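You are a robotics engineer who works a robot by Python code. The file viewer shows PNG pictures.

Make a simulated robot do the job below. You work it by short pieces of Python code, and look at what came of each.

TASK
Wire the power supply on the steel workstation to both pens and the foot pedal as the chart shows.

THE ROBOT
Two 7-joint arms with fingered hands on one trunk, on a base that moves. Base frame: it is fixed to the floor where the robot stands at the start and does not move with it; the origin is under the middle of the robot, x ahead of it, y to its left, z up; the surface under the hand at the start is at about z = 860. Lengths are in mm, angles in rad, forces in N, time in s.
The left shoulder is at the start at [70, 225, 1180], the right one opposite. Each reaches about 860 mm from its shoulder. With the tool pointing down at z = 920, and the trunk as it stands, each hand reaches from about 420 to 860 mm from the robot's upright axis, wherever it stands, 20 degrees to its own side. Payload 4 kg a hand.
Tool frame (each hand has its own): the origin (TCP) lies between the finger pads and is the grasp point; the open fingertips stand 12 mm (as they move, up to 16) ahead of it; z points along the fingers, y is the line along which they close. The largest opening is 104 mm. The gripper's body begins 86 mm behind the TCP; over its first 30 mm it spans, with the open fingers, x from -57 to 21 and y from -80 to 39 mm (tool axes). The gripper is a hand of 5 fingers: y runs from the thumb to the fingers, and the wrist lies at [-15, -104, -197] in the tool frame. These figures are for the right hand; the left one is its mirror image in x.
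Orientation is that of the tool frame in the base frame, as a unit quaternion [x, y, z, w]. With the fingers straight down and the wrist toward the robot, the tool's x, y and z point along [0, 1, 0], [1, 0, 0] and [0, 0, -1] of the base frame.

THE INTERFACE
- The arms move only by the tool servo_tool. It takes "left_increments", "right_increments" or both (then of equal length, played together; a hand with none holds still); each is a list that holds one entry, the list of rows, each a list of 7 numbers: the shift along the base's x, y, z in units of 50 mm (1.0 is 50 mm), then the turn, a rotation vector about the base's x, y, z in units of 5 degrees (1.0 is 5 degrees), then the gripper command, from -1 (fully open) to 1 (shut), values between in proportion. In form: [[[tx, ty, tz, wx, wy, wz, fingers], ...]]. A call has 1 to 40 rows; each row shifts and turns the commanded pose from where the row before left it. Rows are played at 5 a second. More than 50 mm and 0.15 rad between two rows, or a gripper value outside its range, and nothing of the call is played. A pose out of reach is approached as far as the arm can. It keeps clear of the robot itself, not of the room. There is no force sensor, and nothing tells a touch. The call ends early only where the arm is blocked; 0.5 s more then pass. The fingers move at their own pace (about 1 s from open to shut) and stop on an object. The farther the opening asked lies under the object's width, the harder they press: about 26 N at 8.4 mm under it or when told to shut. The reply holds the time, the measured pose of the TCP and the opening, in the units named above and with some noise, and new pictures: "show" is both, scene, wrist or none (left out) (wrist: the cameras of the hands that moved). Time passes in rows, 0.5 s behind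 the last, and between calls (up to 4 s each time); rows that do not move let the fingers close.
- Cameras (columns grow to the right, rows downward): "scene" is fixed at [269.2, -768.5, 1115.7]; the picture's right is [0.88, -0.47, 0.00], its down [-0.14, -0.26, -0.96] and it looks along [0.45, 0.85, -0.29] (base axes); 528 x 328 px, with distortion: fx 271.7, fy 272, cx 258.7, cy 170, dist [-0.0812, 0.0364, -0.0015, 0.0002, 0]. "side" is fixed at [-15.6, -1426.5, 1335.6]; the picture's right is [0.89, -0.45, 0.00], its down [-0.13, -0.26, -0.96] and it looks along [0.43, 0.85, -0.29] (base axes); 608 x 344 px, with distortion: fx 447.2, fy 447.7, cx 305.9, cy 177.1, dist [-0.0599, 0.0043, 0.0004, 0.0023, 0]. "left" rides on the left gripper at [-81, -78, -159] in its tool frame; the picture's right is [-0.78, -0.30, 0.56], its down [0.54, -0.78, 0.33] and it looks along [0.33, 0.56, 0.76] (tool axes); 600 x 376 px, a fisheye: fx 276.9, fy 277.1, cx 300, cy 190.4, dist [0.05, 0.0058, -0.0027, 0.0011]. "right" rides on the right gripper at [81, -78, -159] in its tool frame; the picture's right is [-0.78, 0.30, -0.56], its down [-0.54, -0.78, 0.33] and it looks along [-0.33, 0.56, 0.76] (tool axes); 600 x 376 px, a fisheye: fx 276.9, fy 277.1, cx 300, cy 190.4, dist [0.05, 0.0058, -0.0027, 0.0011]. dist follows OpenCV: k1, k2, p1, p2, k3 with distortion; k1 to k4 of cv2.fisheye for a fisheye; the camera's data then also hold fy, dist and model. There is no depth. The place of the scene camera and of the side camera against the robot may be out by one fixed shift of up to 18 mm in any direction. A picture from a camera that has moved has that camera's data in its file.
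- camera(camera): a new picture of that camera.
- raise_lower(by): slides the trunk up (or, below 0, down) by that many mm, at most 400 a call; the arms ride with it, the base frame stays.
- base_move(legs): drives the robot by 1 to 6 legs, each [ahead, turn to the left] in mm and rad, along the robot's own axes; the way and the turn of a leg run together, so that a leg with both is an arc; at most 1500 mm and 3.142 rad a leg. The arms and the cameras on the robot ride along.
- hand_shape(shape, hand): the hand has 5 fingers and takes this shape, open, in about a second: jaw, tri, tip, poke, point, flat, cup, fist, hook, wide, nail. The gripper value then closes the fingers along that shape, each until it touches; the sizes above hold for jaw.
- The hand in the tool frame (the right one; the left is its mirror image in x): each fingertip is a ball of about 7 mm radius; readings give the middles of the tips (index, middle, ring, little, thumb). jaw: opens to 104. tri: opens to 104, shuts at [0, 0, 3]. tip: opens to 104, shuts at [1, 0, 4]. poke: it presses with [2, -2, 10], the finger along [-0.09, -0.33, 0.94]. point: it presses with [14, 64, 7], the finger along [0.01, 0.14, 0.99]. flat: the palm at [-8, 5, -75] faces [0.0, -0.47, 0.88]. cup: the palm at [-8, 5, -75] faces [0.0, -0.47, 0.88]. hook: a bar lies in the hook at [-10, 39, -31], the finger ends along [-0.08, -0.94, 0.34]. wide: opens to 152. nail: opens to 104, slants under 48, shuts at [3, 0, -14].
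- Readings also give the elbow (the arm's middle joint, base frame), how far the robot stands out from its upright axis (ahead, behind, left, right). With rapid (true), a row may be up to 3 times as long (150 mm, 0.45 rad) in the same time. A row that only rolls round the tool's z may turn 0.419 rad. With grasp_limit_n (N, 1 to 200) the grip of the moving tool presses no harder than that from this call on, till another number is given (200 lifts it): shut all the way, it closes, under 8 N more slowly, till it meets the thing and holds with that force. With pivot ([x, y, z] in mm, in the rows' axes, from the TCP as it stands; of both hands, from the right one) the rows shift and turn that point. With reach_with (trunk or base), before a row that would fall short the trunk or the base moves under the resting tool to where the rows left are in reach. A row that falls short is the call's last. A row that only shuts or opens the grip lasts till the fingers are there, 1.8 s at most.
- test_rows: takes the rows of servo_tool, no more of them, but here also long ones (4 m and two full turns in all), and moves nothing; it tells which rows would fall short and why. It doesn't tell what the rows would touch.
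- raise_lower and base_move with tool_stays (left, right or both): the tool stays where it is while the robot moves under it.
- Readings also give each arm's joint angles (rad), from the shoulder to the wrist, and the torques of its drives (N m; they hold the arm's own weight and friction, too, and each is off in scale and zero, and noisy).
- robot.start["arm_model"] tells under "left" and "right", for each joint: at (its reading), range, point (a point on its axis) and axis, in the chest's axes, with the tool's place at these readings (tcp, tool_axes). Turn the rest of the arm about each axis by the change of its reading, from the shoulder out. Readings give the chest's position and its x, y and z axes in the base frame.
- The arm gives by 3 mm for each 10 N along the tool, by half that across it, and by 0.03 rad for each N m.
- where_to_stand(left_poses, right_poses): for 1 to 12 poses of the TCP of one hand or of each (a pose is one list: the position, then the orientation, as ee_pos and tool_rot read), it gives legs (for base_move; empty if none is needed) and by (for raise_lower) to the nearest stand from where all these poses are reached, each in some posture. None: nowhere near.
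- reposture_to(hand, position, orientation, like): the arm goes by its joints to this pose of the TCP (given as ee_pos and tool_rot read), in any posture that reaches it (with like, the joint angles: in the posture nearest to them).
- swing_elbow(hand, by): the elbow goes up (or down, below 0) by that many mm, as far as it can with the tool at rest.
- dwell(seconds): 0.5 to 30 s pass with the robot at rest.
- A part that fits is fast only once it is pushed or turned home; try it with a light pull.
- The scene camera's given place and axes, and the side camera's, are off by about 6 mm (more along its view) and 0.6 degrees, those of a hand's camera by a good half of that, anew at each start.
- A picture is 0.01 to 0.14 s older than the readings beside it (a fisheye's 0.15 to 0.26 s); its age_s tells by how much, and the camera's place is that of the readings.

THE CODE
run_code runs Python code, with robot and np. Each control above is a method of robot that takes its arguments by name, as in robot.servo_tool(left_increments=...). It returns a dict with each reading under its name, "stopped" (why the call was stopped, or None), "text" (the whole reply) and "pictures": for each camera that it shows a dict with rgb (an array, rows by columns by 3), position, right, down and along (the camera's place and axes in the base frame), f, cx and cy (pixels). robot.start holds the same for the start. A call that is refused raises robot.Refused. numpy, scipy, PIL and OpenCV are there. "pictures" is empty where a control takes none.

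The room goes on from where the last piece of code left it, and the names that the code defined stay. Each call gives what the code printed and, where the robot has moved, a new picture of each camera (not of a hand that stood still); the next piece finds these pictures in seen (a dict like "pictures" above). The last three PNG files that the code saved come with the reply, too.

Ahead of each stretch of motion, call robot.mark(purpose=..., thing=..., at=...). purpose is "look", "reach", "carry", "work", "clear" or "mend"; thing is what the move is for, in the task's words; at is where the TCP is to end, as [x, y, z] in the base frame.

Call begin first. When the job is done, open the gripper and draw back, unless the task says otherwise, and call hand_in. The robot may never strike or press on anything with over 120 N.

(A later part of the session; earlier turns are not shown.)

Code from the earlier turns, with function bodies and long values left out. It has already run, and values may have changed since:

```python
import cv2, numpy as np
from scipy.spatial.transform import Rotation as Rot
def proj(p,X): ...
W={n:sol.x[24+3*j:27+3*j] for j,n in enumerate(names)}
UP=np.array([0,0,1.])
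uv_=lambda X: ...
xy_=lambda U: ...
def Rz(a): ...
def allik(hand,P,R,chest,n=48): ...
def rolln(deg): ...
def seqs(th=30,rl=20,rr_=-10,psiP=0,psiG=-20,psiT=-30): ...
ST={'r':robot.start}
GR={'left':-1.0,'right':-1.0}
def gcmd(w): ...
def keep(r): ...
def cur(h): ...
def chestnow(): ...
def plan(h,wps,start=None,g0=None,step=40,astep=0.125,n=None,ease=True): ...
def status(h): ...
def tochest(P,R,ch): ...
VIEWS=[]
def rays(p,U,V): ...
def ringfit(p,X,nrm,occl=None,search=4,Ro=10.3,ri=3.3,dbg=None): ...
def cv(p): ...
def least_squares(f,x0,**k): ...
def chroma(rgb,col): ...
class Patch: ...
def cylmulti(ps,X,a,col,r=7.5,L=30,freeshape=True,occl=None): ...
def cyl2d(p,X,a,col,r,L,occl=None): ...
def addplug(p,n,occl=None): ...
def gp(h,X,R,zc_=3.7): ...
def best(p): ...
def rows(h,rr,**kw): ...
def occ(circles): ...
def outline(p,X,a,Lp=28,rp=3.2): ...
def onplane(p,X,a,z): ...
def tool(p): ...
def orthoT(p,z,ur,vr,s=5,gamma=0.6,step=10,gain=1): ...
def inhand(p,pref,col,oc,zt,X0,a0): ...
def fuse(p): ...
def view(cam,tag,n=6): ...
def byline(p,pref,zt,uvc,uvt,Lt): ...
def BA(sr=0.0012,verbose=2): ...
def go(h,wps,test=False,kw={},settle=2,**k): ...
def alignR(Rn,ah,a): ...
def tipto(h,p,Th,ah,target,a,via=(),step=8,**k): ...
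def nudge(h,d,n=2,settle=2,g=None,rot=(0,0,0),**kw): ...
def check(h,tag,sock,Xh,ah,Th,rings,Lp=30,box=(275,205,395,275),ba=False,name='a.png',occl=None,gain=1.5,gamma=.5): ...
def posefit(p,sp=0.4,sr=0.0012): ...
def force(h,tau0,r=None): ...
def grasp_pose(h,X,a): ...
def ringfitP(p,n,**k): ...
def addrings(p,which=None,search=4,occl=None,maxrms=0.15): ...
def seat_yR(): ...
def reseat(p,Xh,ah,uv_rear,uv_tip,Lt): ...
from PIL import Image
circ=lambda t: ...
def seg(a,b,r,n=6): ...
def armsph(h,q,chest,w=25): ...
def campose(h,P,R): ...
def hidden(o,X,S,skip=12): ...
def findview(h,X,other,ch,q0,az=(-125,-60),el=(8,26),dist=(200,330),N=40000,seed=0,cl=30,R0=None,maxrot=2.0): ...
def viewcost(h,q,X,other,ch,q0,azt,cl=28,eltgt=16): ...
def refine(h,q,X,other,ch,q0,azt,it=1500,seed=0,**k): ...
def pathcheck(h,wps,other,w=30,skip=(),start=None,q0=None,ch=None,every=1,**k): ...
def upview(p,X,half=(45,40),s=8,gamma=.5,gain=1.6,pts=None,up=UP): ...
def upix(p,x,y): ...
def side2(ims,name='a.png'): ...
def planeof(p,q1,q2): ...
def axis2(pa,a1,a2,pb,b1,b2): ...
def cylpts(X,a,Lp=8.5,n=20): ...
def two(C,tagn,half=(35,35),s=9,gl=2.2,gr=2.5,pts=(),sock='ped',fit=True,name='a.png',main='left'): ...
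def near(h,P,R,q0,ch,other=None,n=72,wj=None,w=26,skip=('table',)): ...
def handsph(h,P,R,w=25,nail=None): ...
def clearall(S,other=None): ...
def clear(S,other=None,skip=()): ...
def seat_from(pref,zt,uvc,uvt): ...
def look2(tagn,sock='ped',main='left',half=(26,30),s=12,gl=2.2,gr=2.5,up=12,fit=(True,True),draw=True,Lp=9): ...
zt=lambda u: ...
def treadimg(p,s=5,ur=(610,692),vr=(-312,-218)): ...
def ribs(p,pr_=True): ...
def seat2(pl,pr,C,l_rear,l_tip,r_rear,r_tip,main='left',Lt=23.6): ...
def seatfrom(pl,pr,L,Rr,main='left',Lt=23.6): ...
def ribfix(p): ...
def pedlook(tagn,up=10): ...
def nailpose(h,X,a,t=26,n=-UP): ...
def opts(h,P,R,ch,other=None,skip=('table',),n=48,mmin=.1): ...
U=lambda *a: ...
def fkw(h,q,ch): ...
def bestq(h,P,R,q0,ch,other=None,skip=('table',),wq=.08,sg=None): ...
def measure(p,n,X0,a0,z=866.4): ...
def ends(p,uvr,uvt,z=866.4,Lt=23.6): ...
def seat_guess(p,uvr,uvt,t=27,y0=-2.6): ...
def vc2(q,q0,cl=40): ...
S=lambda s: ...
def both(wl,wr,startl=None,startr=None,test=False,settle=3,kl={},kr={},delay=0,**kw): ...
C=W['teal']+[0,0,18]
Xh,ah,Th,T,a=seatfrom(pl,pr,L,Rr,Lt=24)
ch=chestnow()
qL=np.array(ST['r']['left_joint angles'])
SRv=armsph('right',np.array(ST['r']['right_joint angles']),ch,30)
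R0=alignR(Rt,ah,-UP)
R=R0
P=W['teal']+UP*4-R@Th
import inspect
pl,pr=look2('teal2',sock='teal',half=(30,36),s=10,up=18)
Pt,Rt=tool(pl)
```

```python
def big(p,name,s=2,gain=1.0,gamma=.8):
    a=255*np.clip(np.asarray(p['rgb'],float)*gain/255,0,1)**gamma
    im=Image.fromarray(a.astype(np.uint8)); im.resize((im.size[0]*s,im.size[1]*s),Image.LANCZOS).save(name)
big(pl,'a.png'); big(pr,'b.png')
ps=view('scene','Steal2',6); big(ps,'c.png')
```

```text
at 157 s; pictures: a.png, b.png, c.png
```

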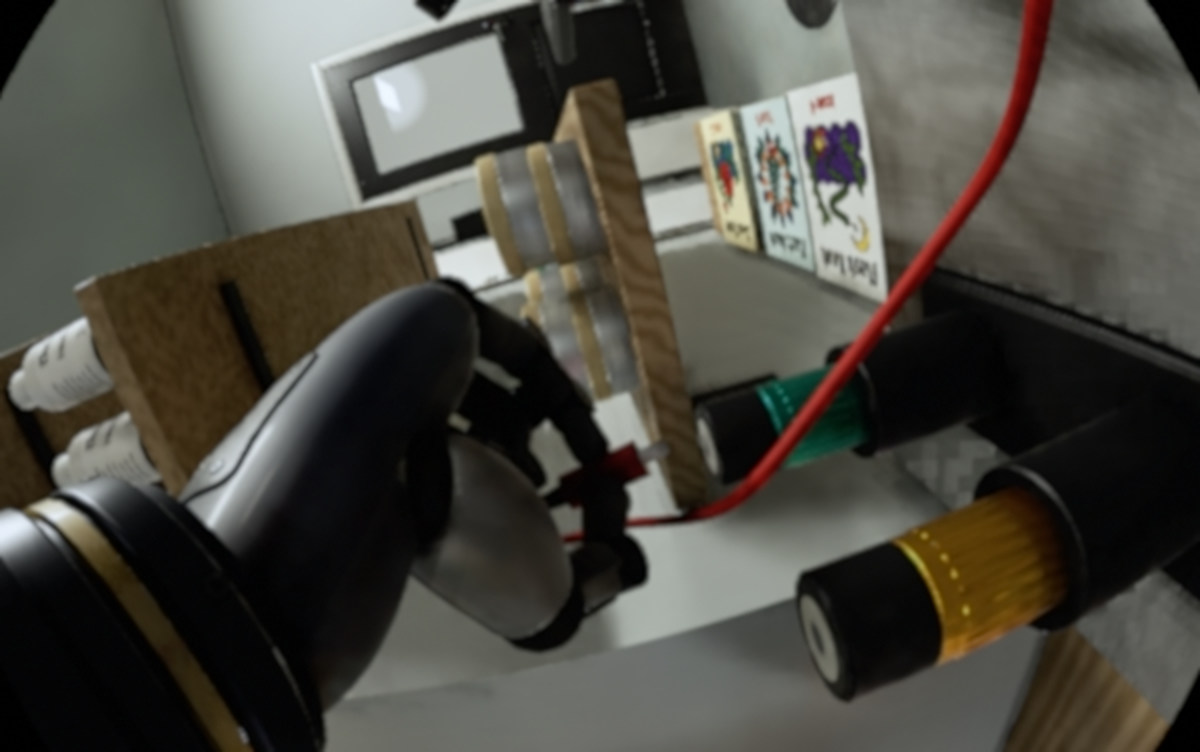

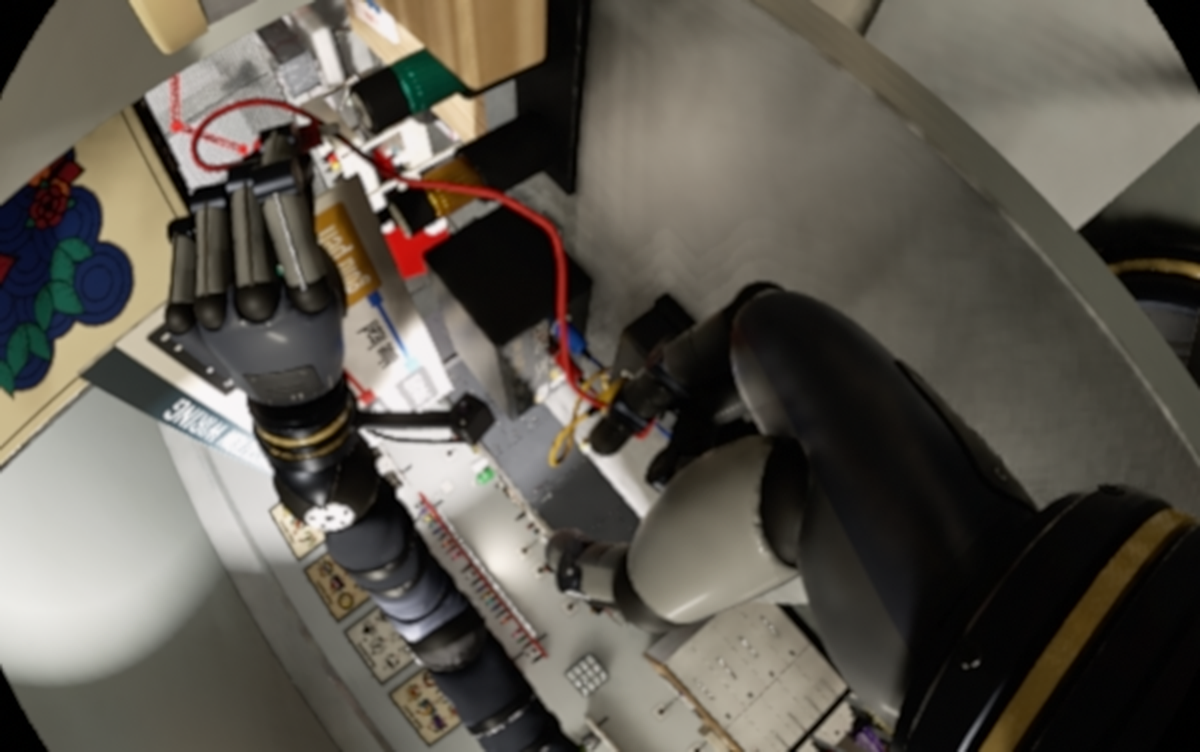

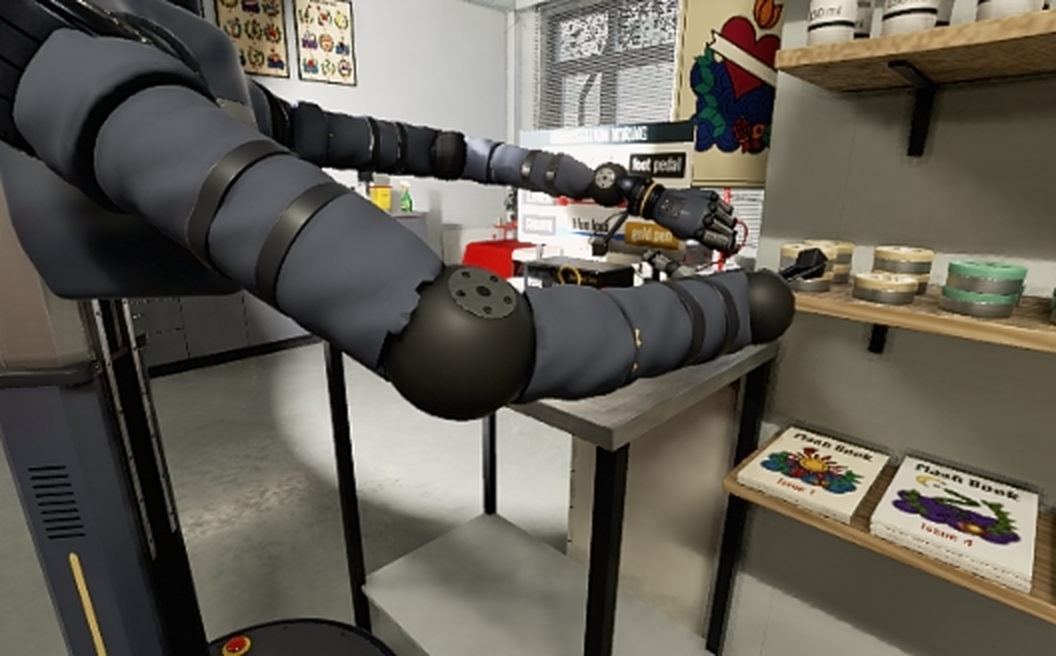

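```python
R0=alignR(Rt,ah,-UP)
tgt=W['teal']+[0,0,6]
wps=[(tgt-R0@Th,R0,None,8)]
go('left',wps,test=True,start=(Pt,Rt),astep=.05)
ch=chestnow()
oth=armsph('right',np.array(ST['r']['right_joint angles']),ch,30)
q=pathcheck('left',wps,oth,w=6,start=(Pt,Rt),astep=.05,skip=('teal',)); print(q)
for o in sorted(allik('left',tgt-R0@Th,R0,ch,72),key=lambda x:x[2][2])[::3]:
    print(round(o[0],2),o[1],uv_(o[2]).round())
```

```text
10 every row is in reach
left fingertips at the last pose, as now bent (base frame): [[937.0, -176.0, 1003.0], [901.0, -152.0, 1023.0], [899.0, -148.0, 1041.0], [898.0, -145.0, 1054.0], [943.0, -155.0, 1004.0]]
[(0, 6, 'yloop', 0.87), (1, 2, 'yloop', 0.87), (2, 0, 'yloop', 0.87), (3, 1, 'yloop', 0.67), (4, 1, 'yloop', 0.67), (5, 3, 'yloop', 0.68), (6, 4, 'yloop', 0.68), (7, 4, 'yloop', 0.69)]
[ 1.51  0.58 -1.88  1.29 -1.29 -0.21  1.49]
0.38 [ 0.71 -0.02 -0.01  1.29  0.91 -0.85 -2.24] [535. -74. 942.]
0.43 [ 0.71  0.03 -0.08  1.29 -2.19  0.81  0.94] [544. -62. 942.]
0.48 [ 0.72  0.08 -0.15  1.29  0.99 -0.76 -2.15] [554. -50. 944.]
0.28 [ 0.72 -0.12  0.13  1.29 -2.31  0.93  0.81] [517. -99. 945.]
0.23 [ 0.73 -0.17  0.2   1.29  0.79 -0.97 -2.38] [ 509. -112.  948.]
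0.58 [ 0.74  0.18 -0.3   1.29 -2.08  0.67  1.07] [573. -27. 952.]
0.63 [ 0.76  0.23 -0.37  1.29  1.09 -0.62 -2.03] [582. -16. 957.]
0.13 [ 0.75 -0.27  0.35  1.29 -2.44  1.04  0.67] [ 494. -137.  959.]
0.08 [ 0.77 -0.32  0.43  1.29  0.66 -1.08 -2.52] [ 487. -149.  966.]
0.72 [ 0.8   0.32 -0.53  1.29 -1.98  0.52  1.2 ] [601.   3. 972.]
0.76 [ 0.83  0.36 -0.61  1.29  1.19 -0.47 -1.9 ] [610.  12. 981.]
0.8 [ 0.87  0.4  -0.69  1.29 -1.92  0.42  1.29] [619.  19. 991.]
0.88 [ 0.95  0.48 -0.87  1.29  1.26 -0.32 -1.75] [ 635.   32. 1014.]
0.91 [ 0.99  0.51 -0.96  1.29 -1.86  0.27  1.44] [ 643.   37. 1026.]
0.96 [ 1.09  0.56 -1.15  1.29  1.28 -0.16 -1.55] [ 656.   44. 1054.]
0.94 [ 1.15  0.58 -1.25  1.29 -1.92  0.11  1.71] [ 661.   46. 1068.]
1.0 [ 1.27  0.6  -1.46  1.29  0.08 -0.03 -0.15] [ 671.   46. 1097.]
0.89 [ 1.39  0.6  -1.67  1.29 -1.21 -0.11  1.28] [ 676.   42. 1127.]
0.79 [ 1.46  0.59 -1.78  1.29  1.87  0.16 -1.73] [ 678.   39. 1142.]
0.58 [ 1.57  0.56 -1.98  1.29 -1.28 -0.26  1.56] [ 679.   28. 1171.]
0.49 [ 1.62  0.54 -2.08  1.29  1.87  0.31 -1.53] [ 679.   22. 1185.]
0.3 [ 1.72  0.48 -2.27  1.29 -1.22 -0.42  1.71] [ 675.    6. 1211.]
0.21 [ 1.76  0.44 -2.36  1.29  1.95  0.47 -1.38] [ 671.   -3. 1223.]
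0.04 [ 1.83  0.37 -2.53  1.29 -1.13 -0.57  1.84] [ 663.  -24. 1244.]
at 157 s; pictures: scene, side
```

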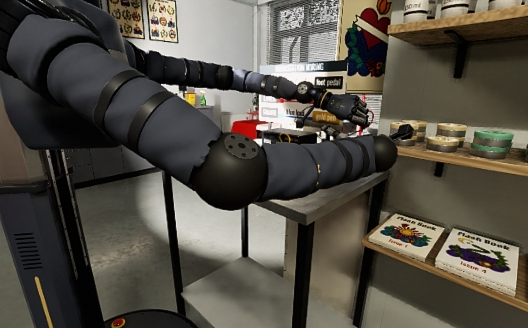

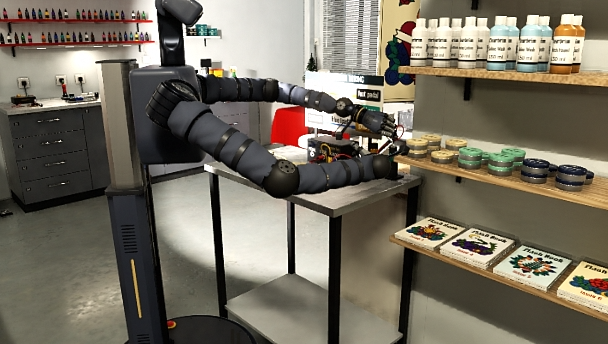

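```python
robot.mark(purpose='carry',thing='red cord plug to the teal pen',at=[float(x) for x in (W['teal']+[0,0,7]-R0@Th)])
tgt=W['teal']+[0,0,7]
r=go('left',[(tgt-R0@Th,R0,None,8)],start=(Pt,Rt),astep=.05)
print(r['stopped'])
pl,pr=look2('teal3',sock='teal',half=(30,36),s=10,up=18,gl=1.6,gr=1.4)
```

```text
left uv [ 863.84 -442.95 1004.2 ] w 5.9 q [ 1.5   0.58 -1.85  1.29 -1.3  -0.19  1.5 ] elb [ 680.   31. 1153.] chest z 1178.9 t 159.4
  miss [ 1.28 -0.54 -1.46] [ 0.17  0.12 -0.17]
None
left Lteal3 teal [338.98 218.82] [-3.23  1.09] rms 0.130 
dv [ 0.3  -0.11 -2.01] [-0.   -0.02 -0.  ] cost 13.8
right Rteal3 teal [178.31  54.48] [-1.51 -0.13] rms 0.392 REJ
tip-socket by seat [ 0.9  -0.42  3.98] [-0.  0. -1.] tips [[-4.1, 8.6, -14.2], [-3.6, -13.3, -14.9]]
e1 [-0.87 -0.49  0.  ] [ 0.63 -0.77  0.  ]
at 159 s; pictures: scene, left, side, a.png
```

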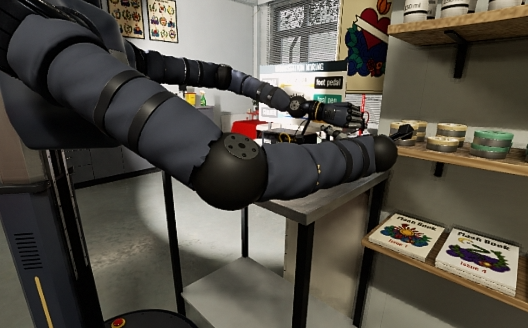

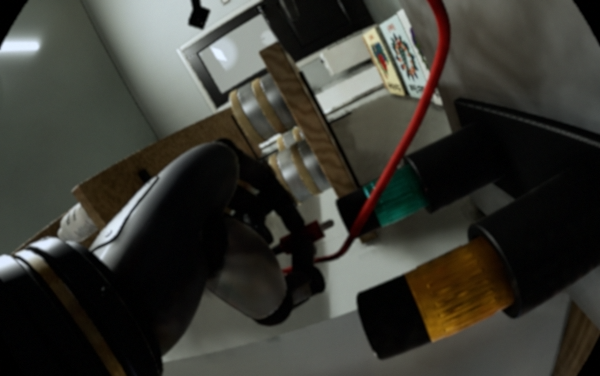

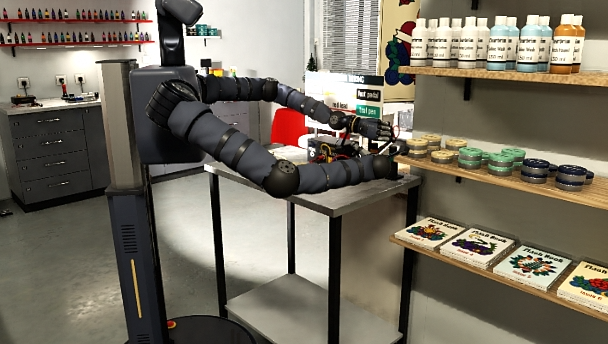

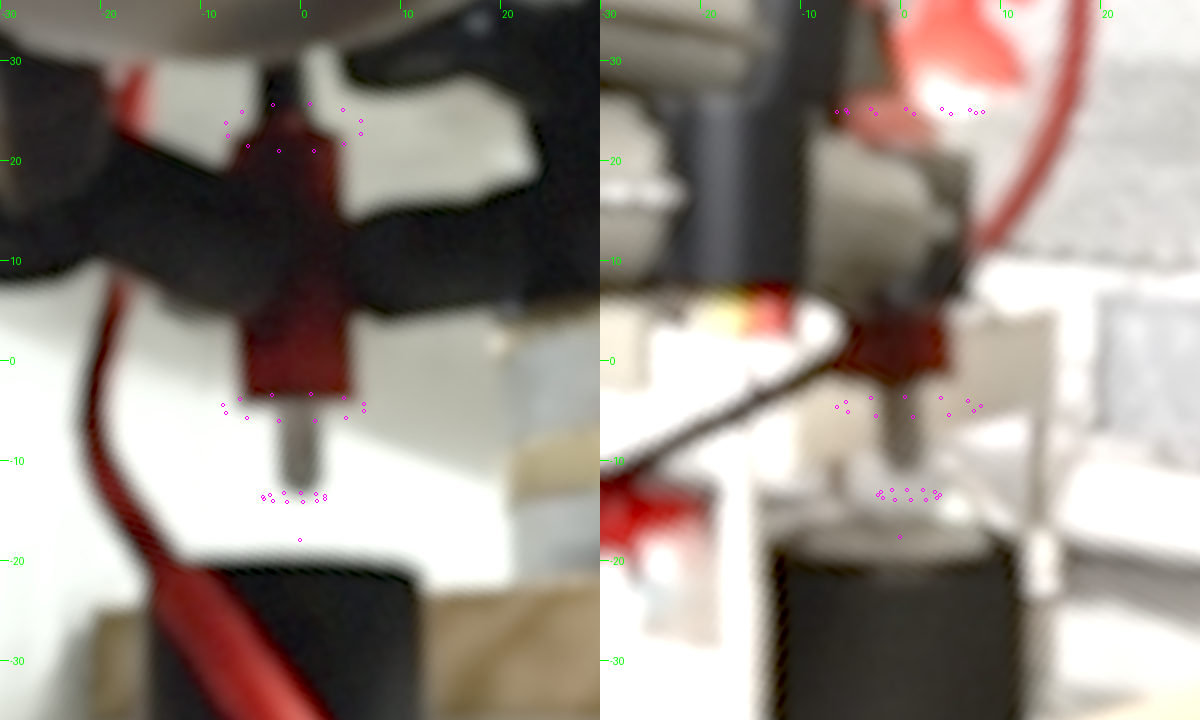

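```python
def sidelook(tag,sock,gl=1.6,gr=1.2,half=(20,26),s=15,up=8,nf=16,gamma=.7):
    pl=view('left','L'+tag,nf); pr=view('right','R'+tag,nf)
    C=W[sock]+[0,0,up]
    side2([upview(pl,C,half,s,gain=gl,gamma=gamma),upview(pr,C,half,s,gain=gr,gamma=gamma)])
    print('e1',uv_(pl['uvw'][1]),uv_(pr['uvw'][1]),'cam el',[round(float(np.degrees(np.arcsin((cv(p)['position']-W[sock])[2]/np.linalg.norm(cv(p)['position']-W[sock])))),1) for p in (pl,pr)])
    return pl,pr
def prof(p,y0,y1,xs=np.arange(-20,20.01,.25)):
    X,e1,e2=p['uvw']; ys=np.linspace(y0,y1,12); A,B=np.meshgrid(xs,ys)
    uv=proj(cv(p),(X+A[...,None]*e1+B[...,None]*e2).reshape(-1,3)).reshape(*A.shape,2).astype(np.float32)
    a=cv2.remap(np.asarray(p['rgb'],np.float32),uv[...,0],uv[...,1],cv2.INTER_CUBIC); return xs,a.mean(0)
def edges(p,y0,y1,thr=3,ch=None):
    xs,a=prof(p,y0,y1); g=a.mean(1) if ch is None else a[:,ch]; d=np.gradient(g,xs); out=[]
    for i in range(2,len(xs)-2):
        if abs(d[i])>thr and abs(d[i])>=abs(d[i-1]) and abs(d[i])>abs(d[i+1]):
            w=np.abs(d[i-2:i+3]); out.append((round(float(xs[i]+.25*.5*(w[1]-w[3])/(w[1]-2*w[2]+w[3]+1e-9)),2),int(d[i])))
    return out
pl,pr=sidelook('teal4','teal')
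for nm,p in (('L',pl),('R',pr)):
    for y in [(14,18),(9,12),(2,6),(-1,2),(-11,-9),(-14,-12),(-18,-15),(-24,-20)]: print(nm,y,edges(p,*y,thr=6))
```

```text
e1 [-0.87 -0.49  0.  ] [ 0.63 -0.77  0.  ] cam el [-6.1, 10.9]
L (14, 18) [(-17.19, 31), (-13.76, -12), (-6.42, -14), (5.46, 15)]
L (9, 12) [(-18.41, 57), (-10.11, -6), (-6.11, -46), (5.71, 35)]
L (2, 6) [(-18.24, 68), (-2.16, -64), (2.43, 58), (5.21, -6), (6.74, -7), (7.58, -7), (9.26, -6)]
L (-1, 2) [(-16.67, 55), (-1.93, -65), (2.37, 63), (14.05, -6), (14.46, -6), (15.53, -6), (17.09, -7)]
L (-11, -9) [(-15.48, -69), (12.38, 59)]
L (-14, -12) [(-15.42, -23), (-5.67, -6), (12.35, 17)]
L (-18, -15) [(-14.99, -16), (-3.48, -7), (12.54, 18)]
L (-24, -20) [(-14.88, -11), (-2.62, 7), (1.03, -13), (12.27, 12)]
R (14, 18) [(-16.07, -19), (-12.47, -16), (-10.2, 32), (-7.22, -30), (7.37, 45), (9.82, 23), (13.12, -8), (16.18, 15), (19.48, -34)]
R (9, 12) [(-16.34, -25), (-14.49, 17), (-11.24, -35), (-7.64, -32), (5.36, 40), (15.77, 51), (19.46, -53)]
R (2, 6) [(-19.09, -7), (-17.69, -11), (-16.42, -8), (-14.1, 33), (-10.58, -22), (-2.32, -43), (2.23, 34), (6.36, 7), (7.61, 8), (8.68, 10), (12.98, -41), (14.96, 38), (19.37, -26)]
R (-1, 2) [(-19.02, 29), (-15.9, -30), (-14.22, 29), (-10.78, -42), (-7.37, -12), (-5.14, 14), (-1.84, -37), (2.53, 34), (7.24, 9), (7.88, 8), (12.86, -45), (14.62, 42), (18.6, 17)]
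R (-11, -9) [(-17.91, 56), (-14.77, -81), (8.33, -8), (12.79, 84), (15.6, -80), (18.28, 7), (19.17, 7)]
R (-14, -12) [(-17.8, 46), (-14.31, -85), (12.93, 67), (15.75, -46)]
R (-18, -15) [(-17.6, 47), (-14.15, -82), (12.94, 29), (15.54, 52)]
R (-24, -20) [(-14.44, -80), (13.24, 27), (15.32, 42)]
at 159 s; pictures: a.png
```

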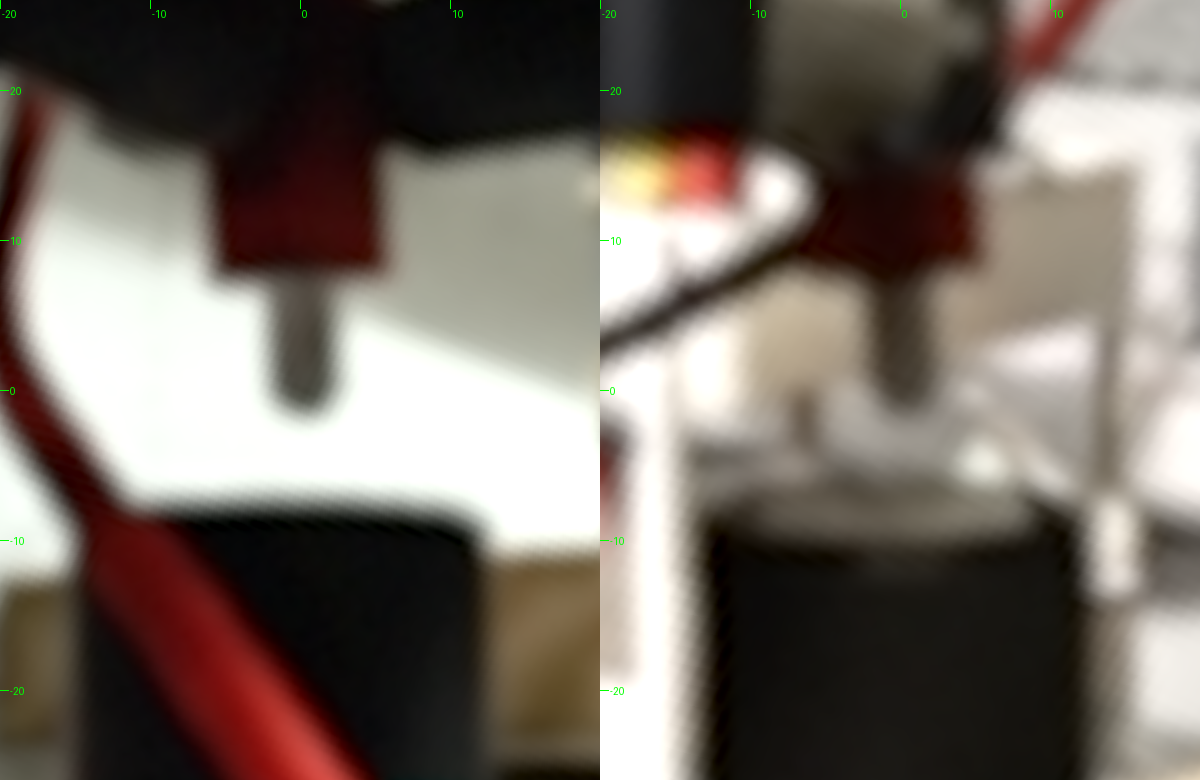

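```python
np.set_printoptions(linewidth=220)
for nm,p,y in (('R',pr,(-22,-14)),('R',pr,(-9.5,-8)),('R',pr,(0,4)),('L',pl,(-22,-14)),('L',pl,(0,4))):
    xs,a=prof(p,*y,xs=np.arange(-18,18.01,1.)); print(nm,y); print(xs.astype(int)); print(a.mean(1).round().astype(int))
p2=VIEWS['Rteal2']
C=W['teal']+[0,0,8]
for p in (p2,VIEWS['Rteal1']):
    upview(p,C,(20,26),15); print(edges(p,-22,-14,thr=20), edges(p,-9.5,-8,thr=8))
```

```text
R (-22, -14)
[-18 -17 -16 -15 -14 -13 -12 -11 -10  -9  -8  -7  -6  -5  -4  -3  -2  -1   0   1   2   3   4   5   6   7   8   9  10  11  12  13  14  15  16  17  18]
[192 222 222 173  95  27   0   2   3   3   3   4   4   5   5   6   6   7   7   7   7   6   6   6   6   6   5   5   5   4  12  38  64  93 140 168 170]
R (-9.5, -8)
[-18 -17 -16 -15 -14 -13 -12 -11 -10  -9  -8  -7  -6  -5  -4  -3  -2  -1   0   1   2   3   4   5   6   7   8   9  10  11  12  13  14  15  16  17  18]
[162 218 213 150  75  26  13  13  16  27  36  40  42  44  46  45  45  46  49  54  57  61  62  61  59  57  44  21   9  19  50 117 176 161  92  57  66]
R (0, 4)
[-18 -17 -16 -15 -14 -13 -12 -11 -10  -9  -8  -7  -6  -5  -4  -3  -2  -1   0   1   2   3   4   5   6   7   8   9  10  11  12  13  14  15  16  17  18]
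[148 165 164 168 203 222 213 182 142 120 113 108 104 106 107  94  58  28  25  30  51  84 105 115 123 136 150 162 169 171 161 114  82 122 148 144 139]
L (-22, -14)
[-18 -17 -16 -15 -14 -13 -12 -11 -10  -9  -8  -7  -6  -5  -4  -3  -2  -1   0   1   2   3   4   5   6   7   8   9  10  11  12  13  14  15  16  17  18]
[26 28 27 16  5  3  4  5  7 10 13 17 19 20 20 19 18 13  7  3  1  1  2  2  2  3  3  4  5  6 13 29 36 36 35 34 33]
L (0, 4)
[-18 -17 -16 -15 -14 -13 -12 -11 -10  -9  -8  -7  -6  -5  -4  -3  -2  -1   0   1   2   3   4   5   6   7   8   9  10  11  12  13  14  15  16  17  18]
[ 56 111 148 161 162 162 162 161 159 159 161 161 161 161 162 145  87  33  25  25  59 124 159 162 159 156 151 146 140 135 129 124 118 113 108 103  99]
Traceback (most recent call last):
  File "code168", line 4, in <module>
    p2=VIEWS['Rteal2']
       ~~~~~^^^^^^^^^^
TypeError: list indices must be integers or slices, not str
at 159 s; pictures: none, as the robot has not moved
```

```python
def solve2(pl,pr,a,b):
    A=np.array([pl['uvw'][1][:2],pr['uvw'][1][:2]]); return np.r_[np.linalg.solve(A,[a,b]),0]
off=solve2(pl,pr,1.5,.75)+[0,0,6.5]; a=solve2(pl,pr,.04,.02)-UP; a/=np.linalg.norm(a)
Pt,Rt=tool(pl); print(uv_(off),uv_(a))
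Th=(W['teal']+off-Pt)@Rt; ah=a@Rt; Xh=Th-ah*23.6; print(Th,ah)
tipto('left',pl,Th,ah,W['teal']+[0,0,2.5],-UP,step=3,astep=.025,settle=2)
pl,pr=sidelook('teal5','teal')
for nm,p in (('L',pl),('R',pr)):
    for y in [(5,8),(-1,2),(-4,-2),(-11,-9),(-18,-14)]: print(nm,y,edges(p,*y,thr=10))
```

```text
[-0.81 -1.63  6.5 ] [-0.02 -0.04 -1.  ]
[-26.2    0.22  -4.94] [-0.98  0.01  0.21]
left uv [ 863.69 -443.43 1000.3 ] w 5.9 q [ 1.54  0.57 -1.91  1.29 -1.21 -0.18  1.41] elb [ 680.   30. 1163.] chest z 1178.9 t 160.3
  miss [ 0.23 -1.2  -0.28] [ 0.01 -0.26 -0.03]
e1 [-0.88 -0.48  0.  ] [ 0.63 -0.77  0.  ] cam el [-5.7, 10.9]
L (5, 8) [(-16.75, 73), (-6.68, -71), (5.26, 39)]
L (-1, 2) [(-16.73, 70), (-2.98, -59), (1.6, 71)]
L (-4, -2) [(-15.56, 65), (-2.82, -67), (1.48, 68)]
L (-11, -9) [(-16.27, -52), (12.56, 54)]
L (-18, -14) [(-14.33, -13), (13.03, 21)]
R (5, 8) [(-15.94, -38), (-14.15, 20), (-10.7, -50), (-7.62, -20), (5.05, 32), (15.73, 28), (19.35, -34)]
R (-1, 2) [(-17.68, 18), (-14.41, 48), (-10.24, -38), (-8.09, -11), (-5.15, 14), (-2.52, -47), (1.81, 41), (4.19, 15), (12.62, -42), (14.38, 46), (16.11, -16), (18.24, 24)]
R (-4, -2) [(-17.88, 74), (-15.17, -49), (-11.42, -12), (-7.23, -26), (-5.08, 27), (-2.22, -32), (1.45, 33), (4.7, 15), (8.37, -10), (12.86, -32), (14.72, 40), (17.16, 37)]
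R (-11, -9) [(-17.89, 60), (-14.59, -78), (8.59, -12), (12.91, 80), (15.59, -78)]
R (-18, -14) [(-17.6, 47), (-14.19, -77), (13.16, 36), (15.62, 36)]
at 160 s; pictures: scene, left, side, a.png
```

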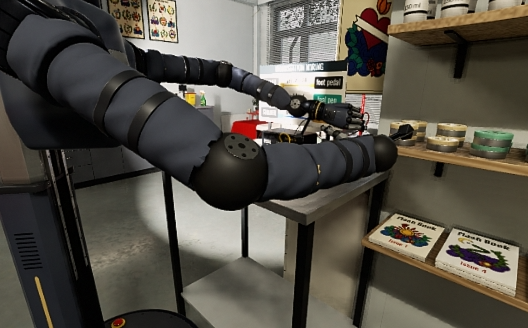

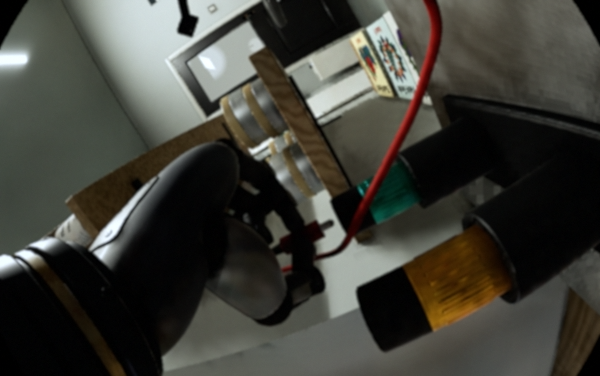

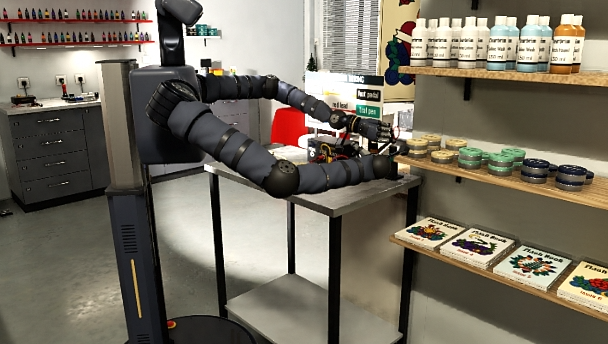

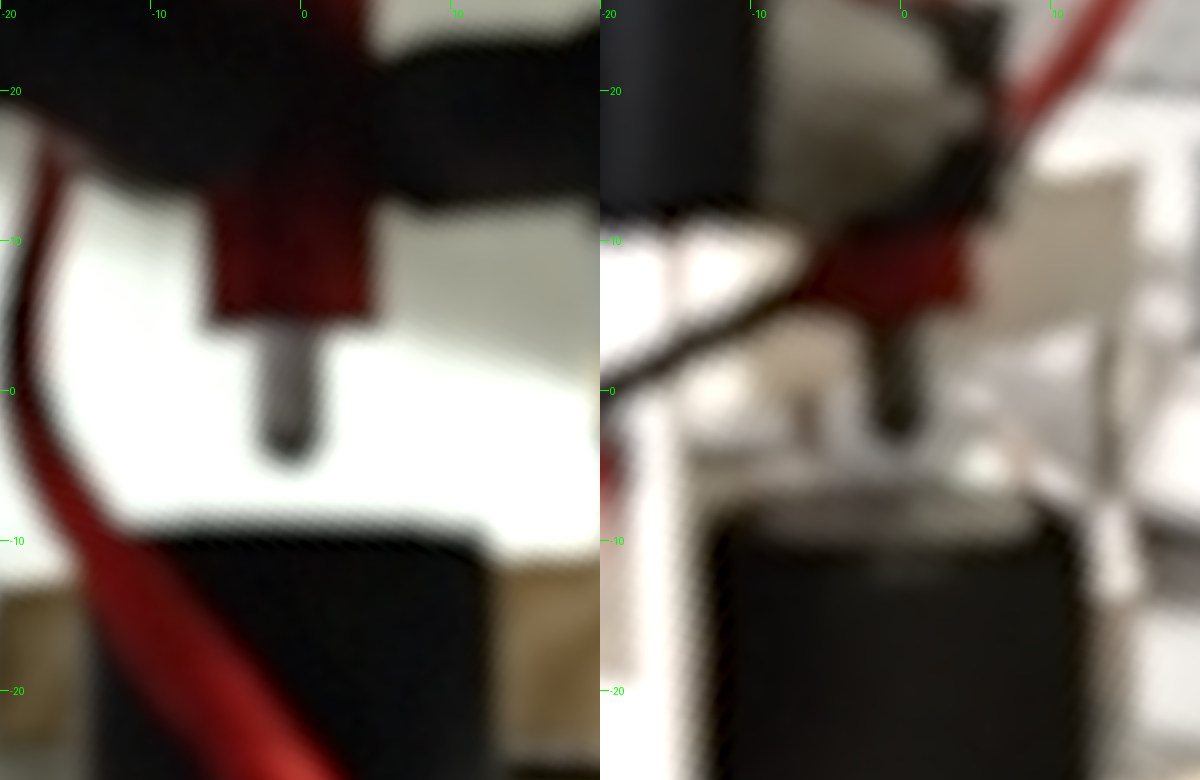

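```python
tau0=np.mean([np.array(robot.camera(camera='left')['left_joint torques']) if 'left_joint torques' in robot.camera(camera='left') else np.array(ST['r']['left_joint torques']) for _ in range(3)],0)
print(tau0, ST['r']['left_joint torques'])
P,R=cur('left')
robot.mark(purpose='work',thing='red cord plug into the teal pen',at=[float(x) for x in (P+[0,0,-13])])
r=nudge('left',[0,0,-7.5],n=3,settle=2); print(r['stopped'],force('left',tau0))
pl,pr=sidelook('teal6','teal')
```

```text
[18.44 -0.22  6.89 -0.93 -0.03 -1.21  0.03] [18.44, -0.22, 6.89, -0.93, -0.03, -1.21, 0.03]
left uv [ 863.97 -441.84  994.1 ] w 5.4 q [ 1.52  0.57 -1.9   1.28 -1.23 -0.19  1.42] elb [ 680.   31. 1157.] chest z 1178.9 t 161.8
None [-2.23  4.41 -1.15]
e1 [-0.88 -0.48  0.  ] [ 0.63 -0.78  0.  ] cam el [-7.5, 10.9]
at 162 s; pictures: scene, left, side, a.png
```

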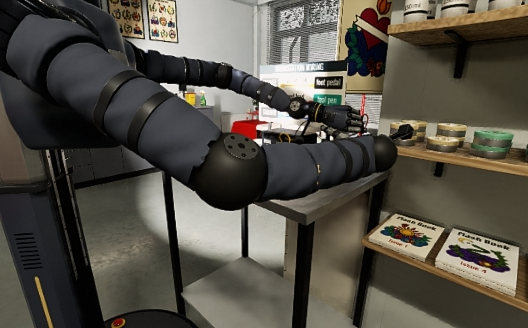

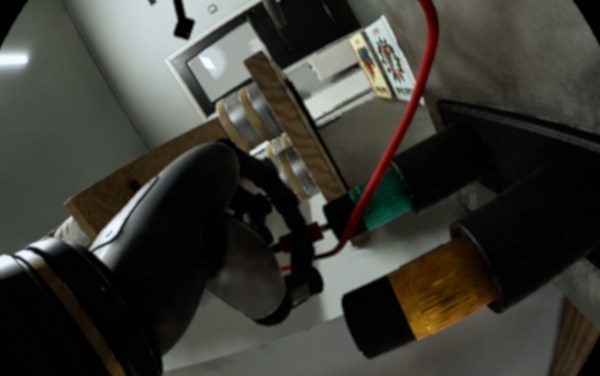

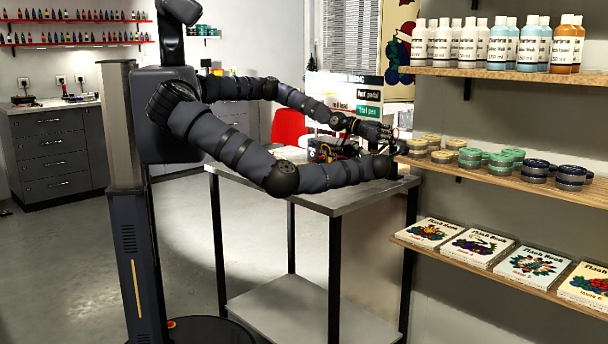

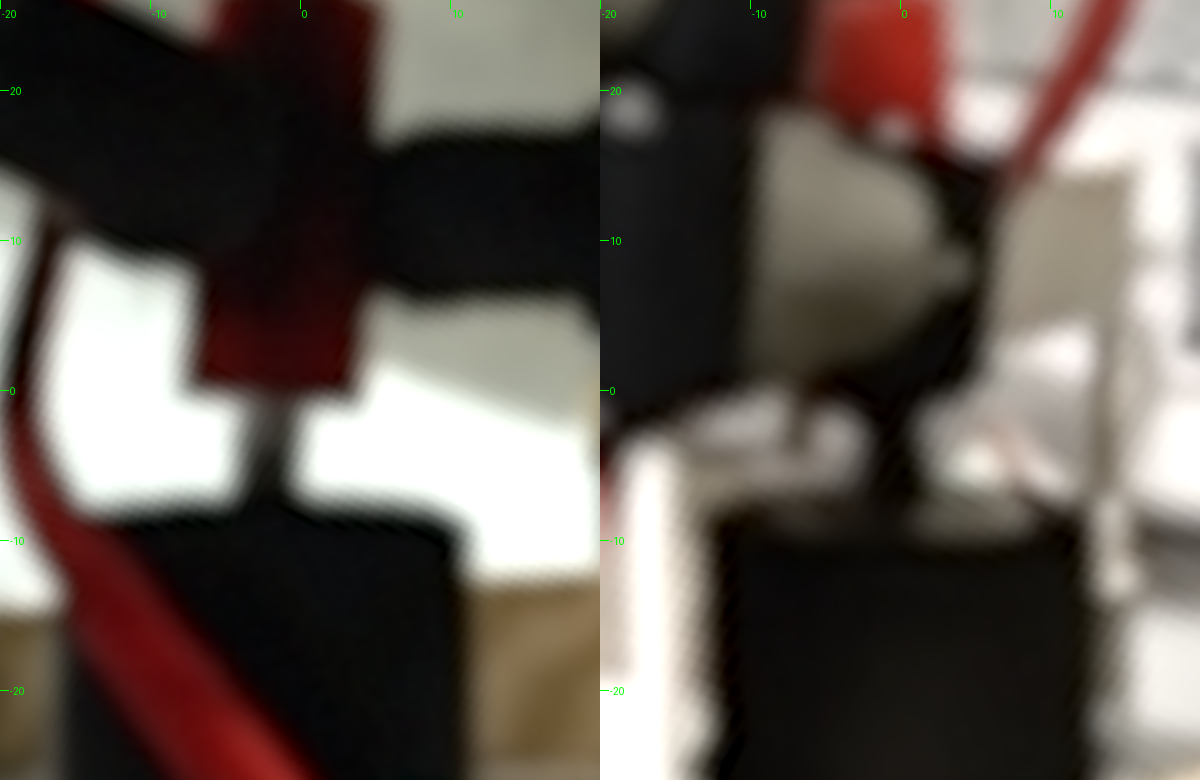

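```python
def gv(tag): return [v for v in VIEWS if v.get('tag',v.get('name'))==tag][-1]
print(VIEWS[-1].keys())
print([ (k,VIEWS[-1][k]) for k in VIEWS[-1] if k in('tag','name','label')])
C=W['teal']+[0,0,18]
L5,R5,L6,R6=VIEWS[-4:]
for p in (L5,L6): print(p['tips'].tolist(), uv_(tool(p)[0]))
side2([upview(L5,C,(30,36),10,gain=3,gamma=.5),upview(L6,C,(30,36),10,gain=3,gamma=.5)],'a.png')
side2([upview(R5,C,(30,36),10,gain=1.3,gamma=.5),upview(R6,C,(30,36),10,gain=1.3,gamma=.5)],'b.png')
print(np.degrees(uv_(Rot.from_matrix(tool(L6)[1]@tool(L5)[1].T).as_rotvec())), np.array(ST['r']['left_joint torques'])-tau0)
```

```text
dict_keys(['position', 'right', 'down', 'along', 'f', 'cx', 'cy', 'fy', 'dist', 'model', 'age_s', 'rgb', 'cam', 'tag', 'tcp', 'R', 'tips', 'raw', 'fused', 'dv', 'uvw'])
[('tag', 'Rteal6')]
[[-4.1, 8.6, -14.2], [8.0, -2.0, -59.0], [25.4, -4.4, -64.8], [36.7, -5.9, -69.5], [-3.6, -13.3, -14.9]] [ 863.65 -443.67 1001.08]
[[-4.1, 8.6, -14.2], [8.0, -2.0, -59.0], [25.4, -4.4, -64.8], [36.7, -5.9, -69.5], [-2.6, -13.0, -14.6]] [ 863.37 -442.23  995.55]
[-0.07  0.03  0.1 ] [-1.53  1.13 -1.45  0.4   0.08  0.5   0.03]
at 162 s; pictures: a.png, b.png
```

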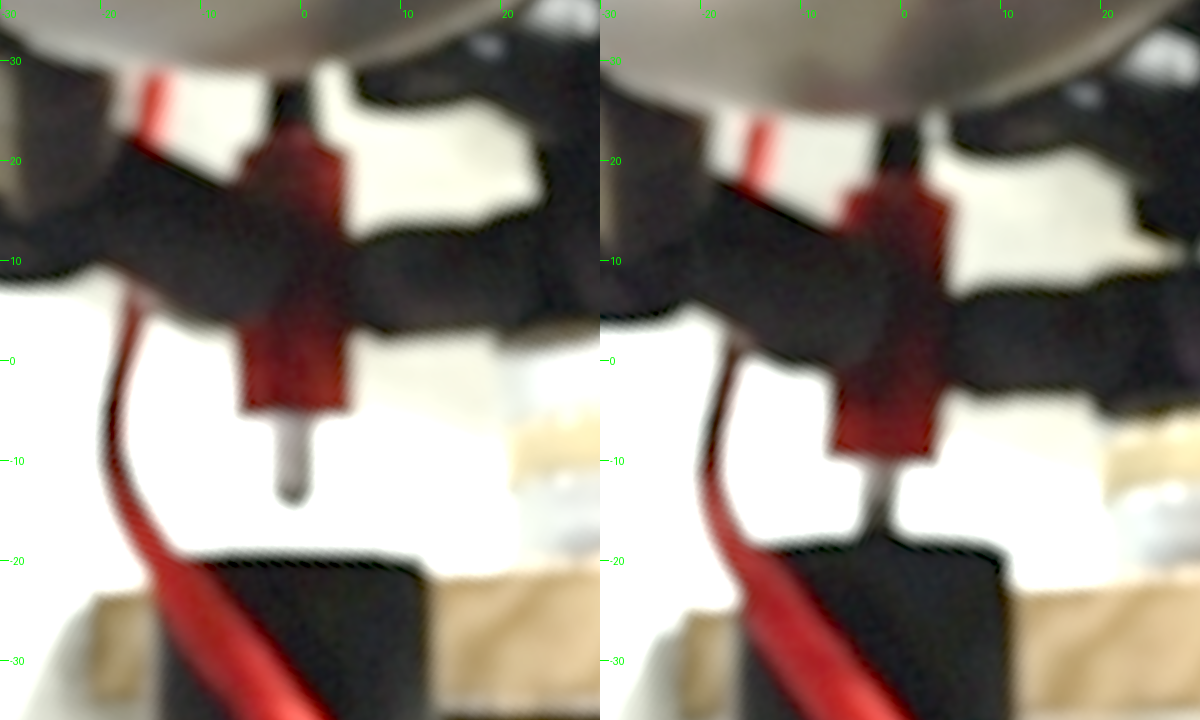

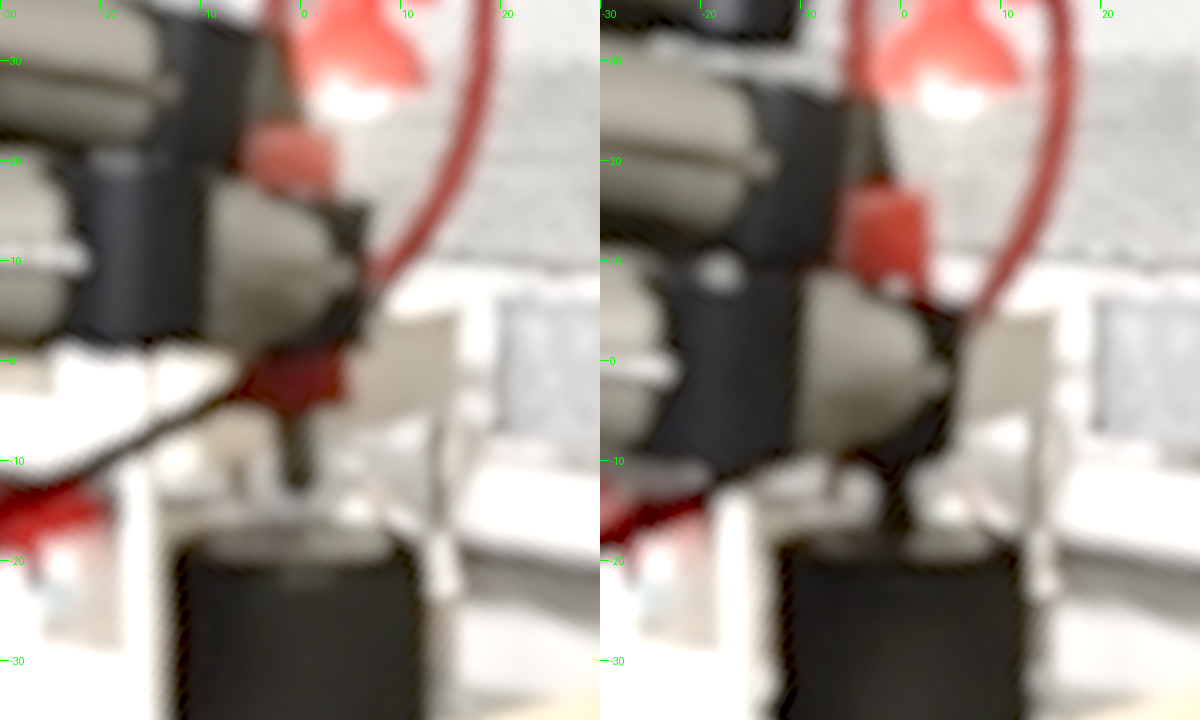

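```python
d=uv_(solve2(pl,pr,-1.5,.6)); print(d)
r=rows('left',[[*(xy_(d+[0,0,-1])/50),0,0,0,GR['left']]]+[[0,0,-2.3/50,0,0,0,GR['left']]]*3+[[0]*6+[GR['left']]]*2)
print(r['stopped'],force('left',tau0))
def sl2(tag,sock,up=18):
    pl=view('left','L'+tag,12); pr=view('right','R'+tag,12); C=W[sock]+[0,0,up]
    side2([upview(pl,C,(30,36),10,gain=2.6,gamma=.5),upview(pr,C,(30,36),10,gain=1.3,gamma=.5)]); print(pl['tips'][[0,4]].tolist()); return pl,pr
pl,pr=sl2('teal7','teal')
```

```text
[1.48 0.43 0.  ]
left uv [ 862.55 -440.99  991.3 ] w 5.5 q [ 1.49  0.56 -1.88  1.27 -1.3  -0.2   1.47] elb [ 680.   32. 1152.] chest z 1182.4 t 163.1
None [-2.05  4.98 -7.36]
[[-4.1, 8.6, -14.2], [-2.2, -11.5, -14.9]]
at 163 s; pictures: scene, left, side, a.png
```

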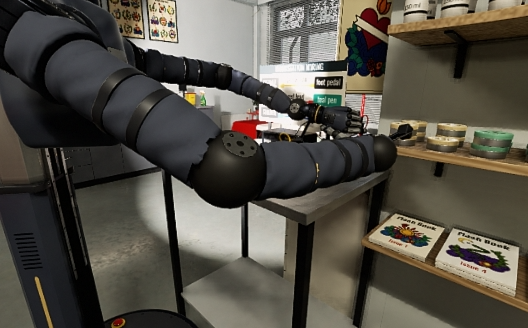

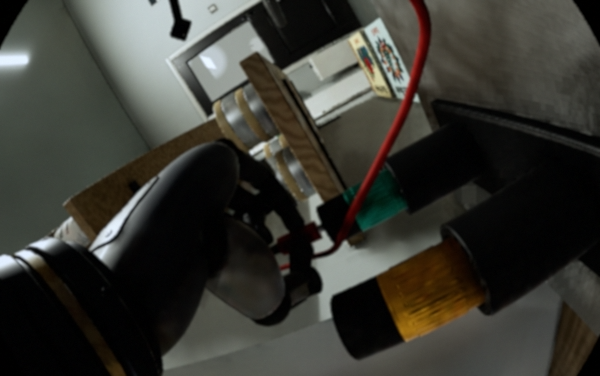

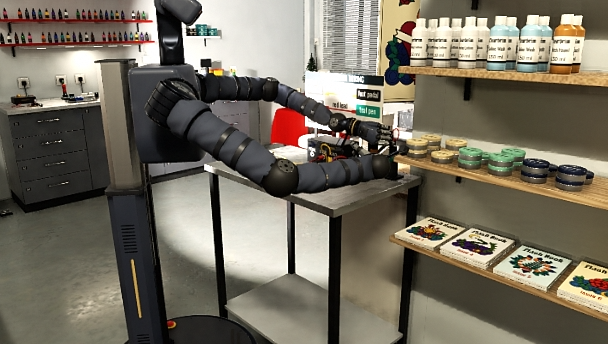

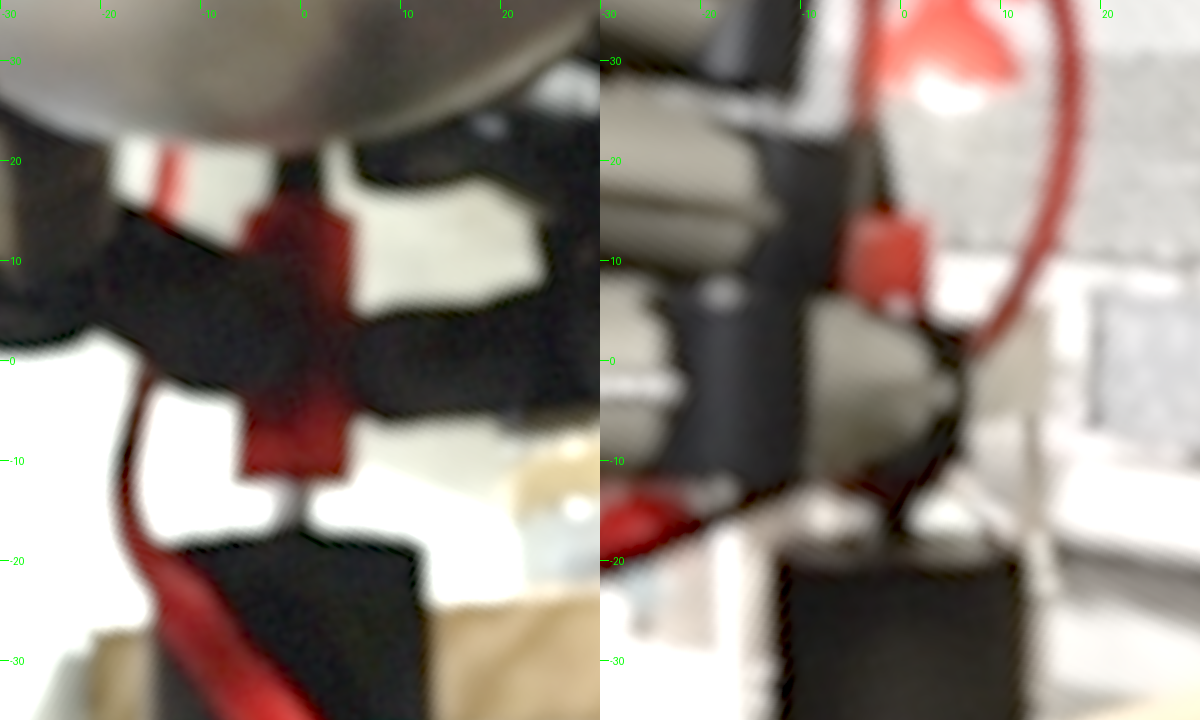

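```python
r=nudge('left',[0,0,-7.5],n=3,settle=2,grasp_limit_n=22); print(r['stopped'],force('left',tau0))
pl,pr=sl2('teal8','teal')
```

```text
left uv [ 863.25 -442.14  985.7 ] w 5.4 q [ 1.48  0.56 -1.87  1.26 -1.33 -0.2   1.49] elb [ 676.   28. 1146.] chest z 1182.3 t 164.2
None [ -1.17   3.04 -10.58]
[[-4.1, 8.6, -14.2], [-2.2, -11.5, -14.9]]
at 164 s; pictures: scene, left, side, a.png
```

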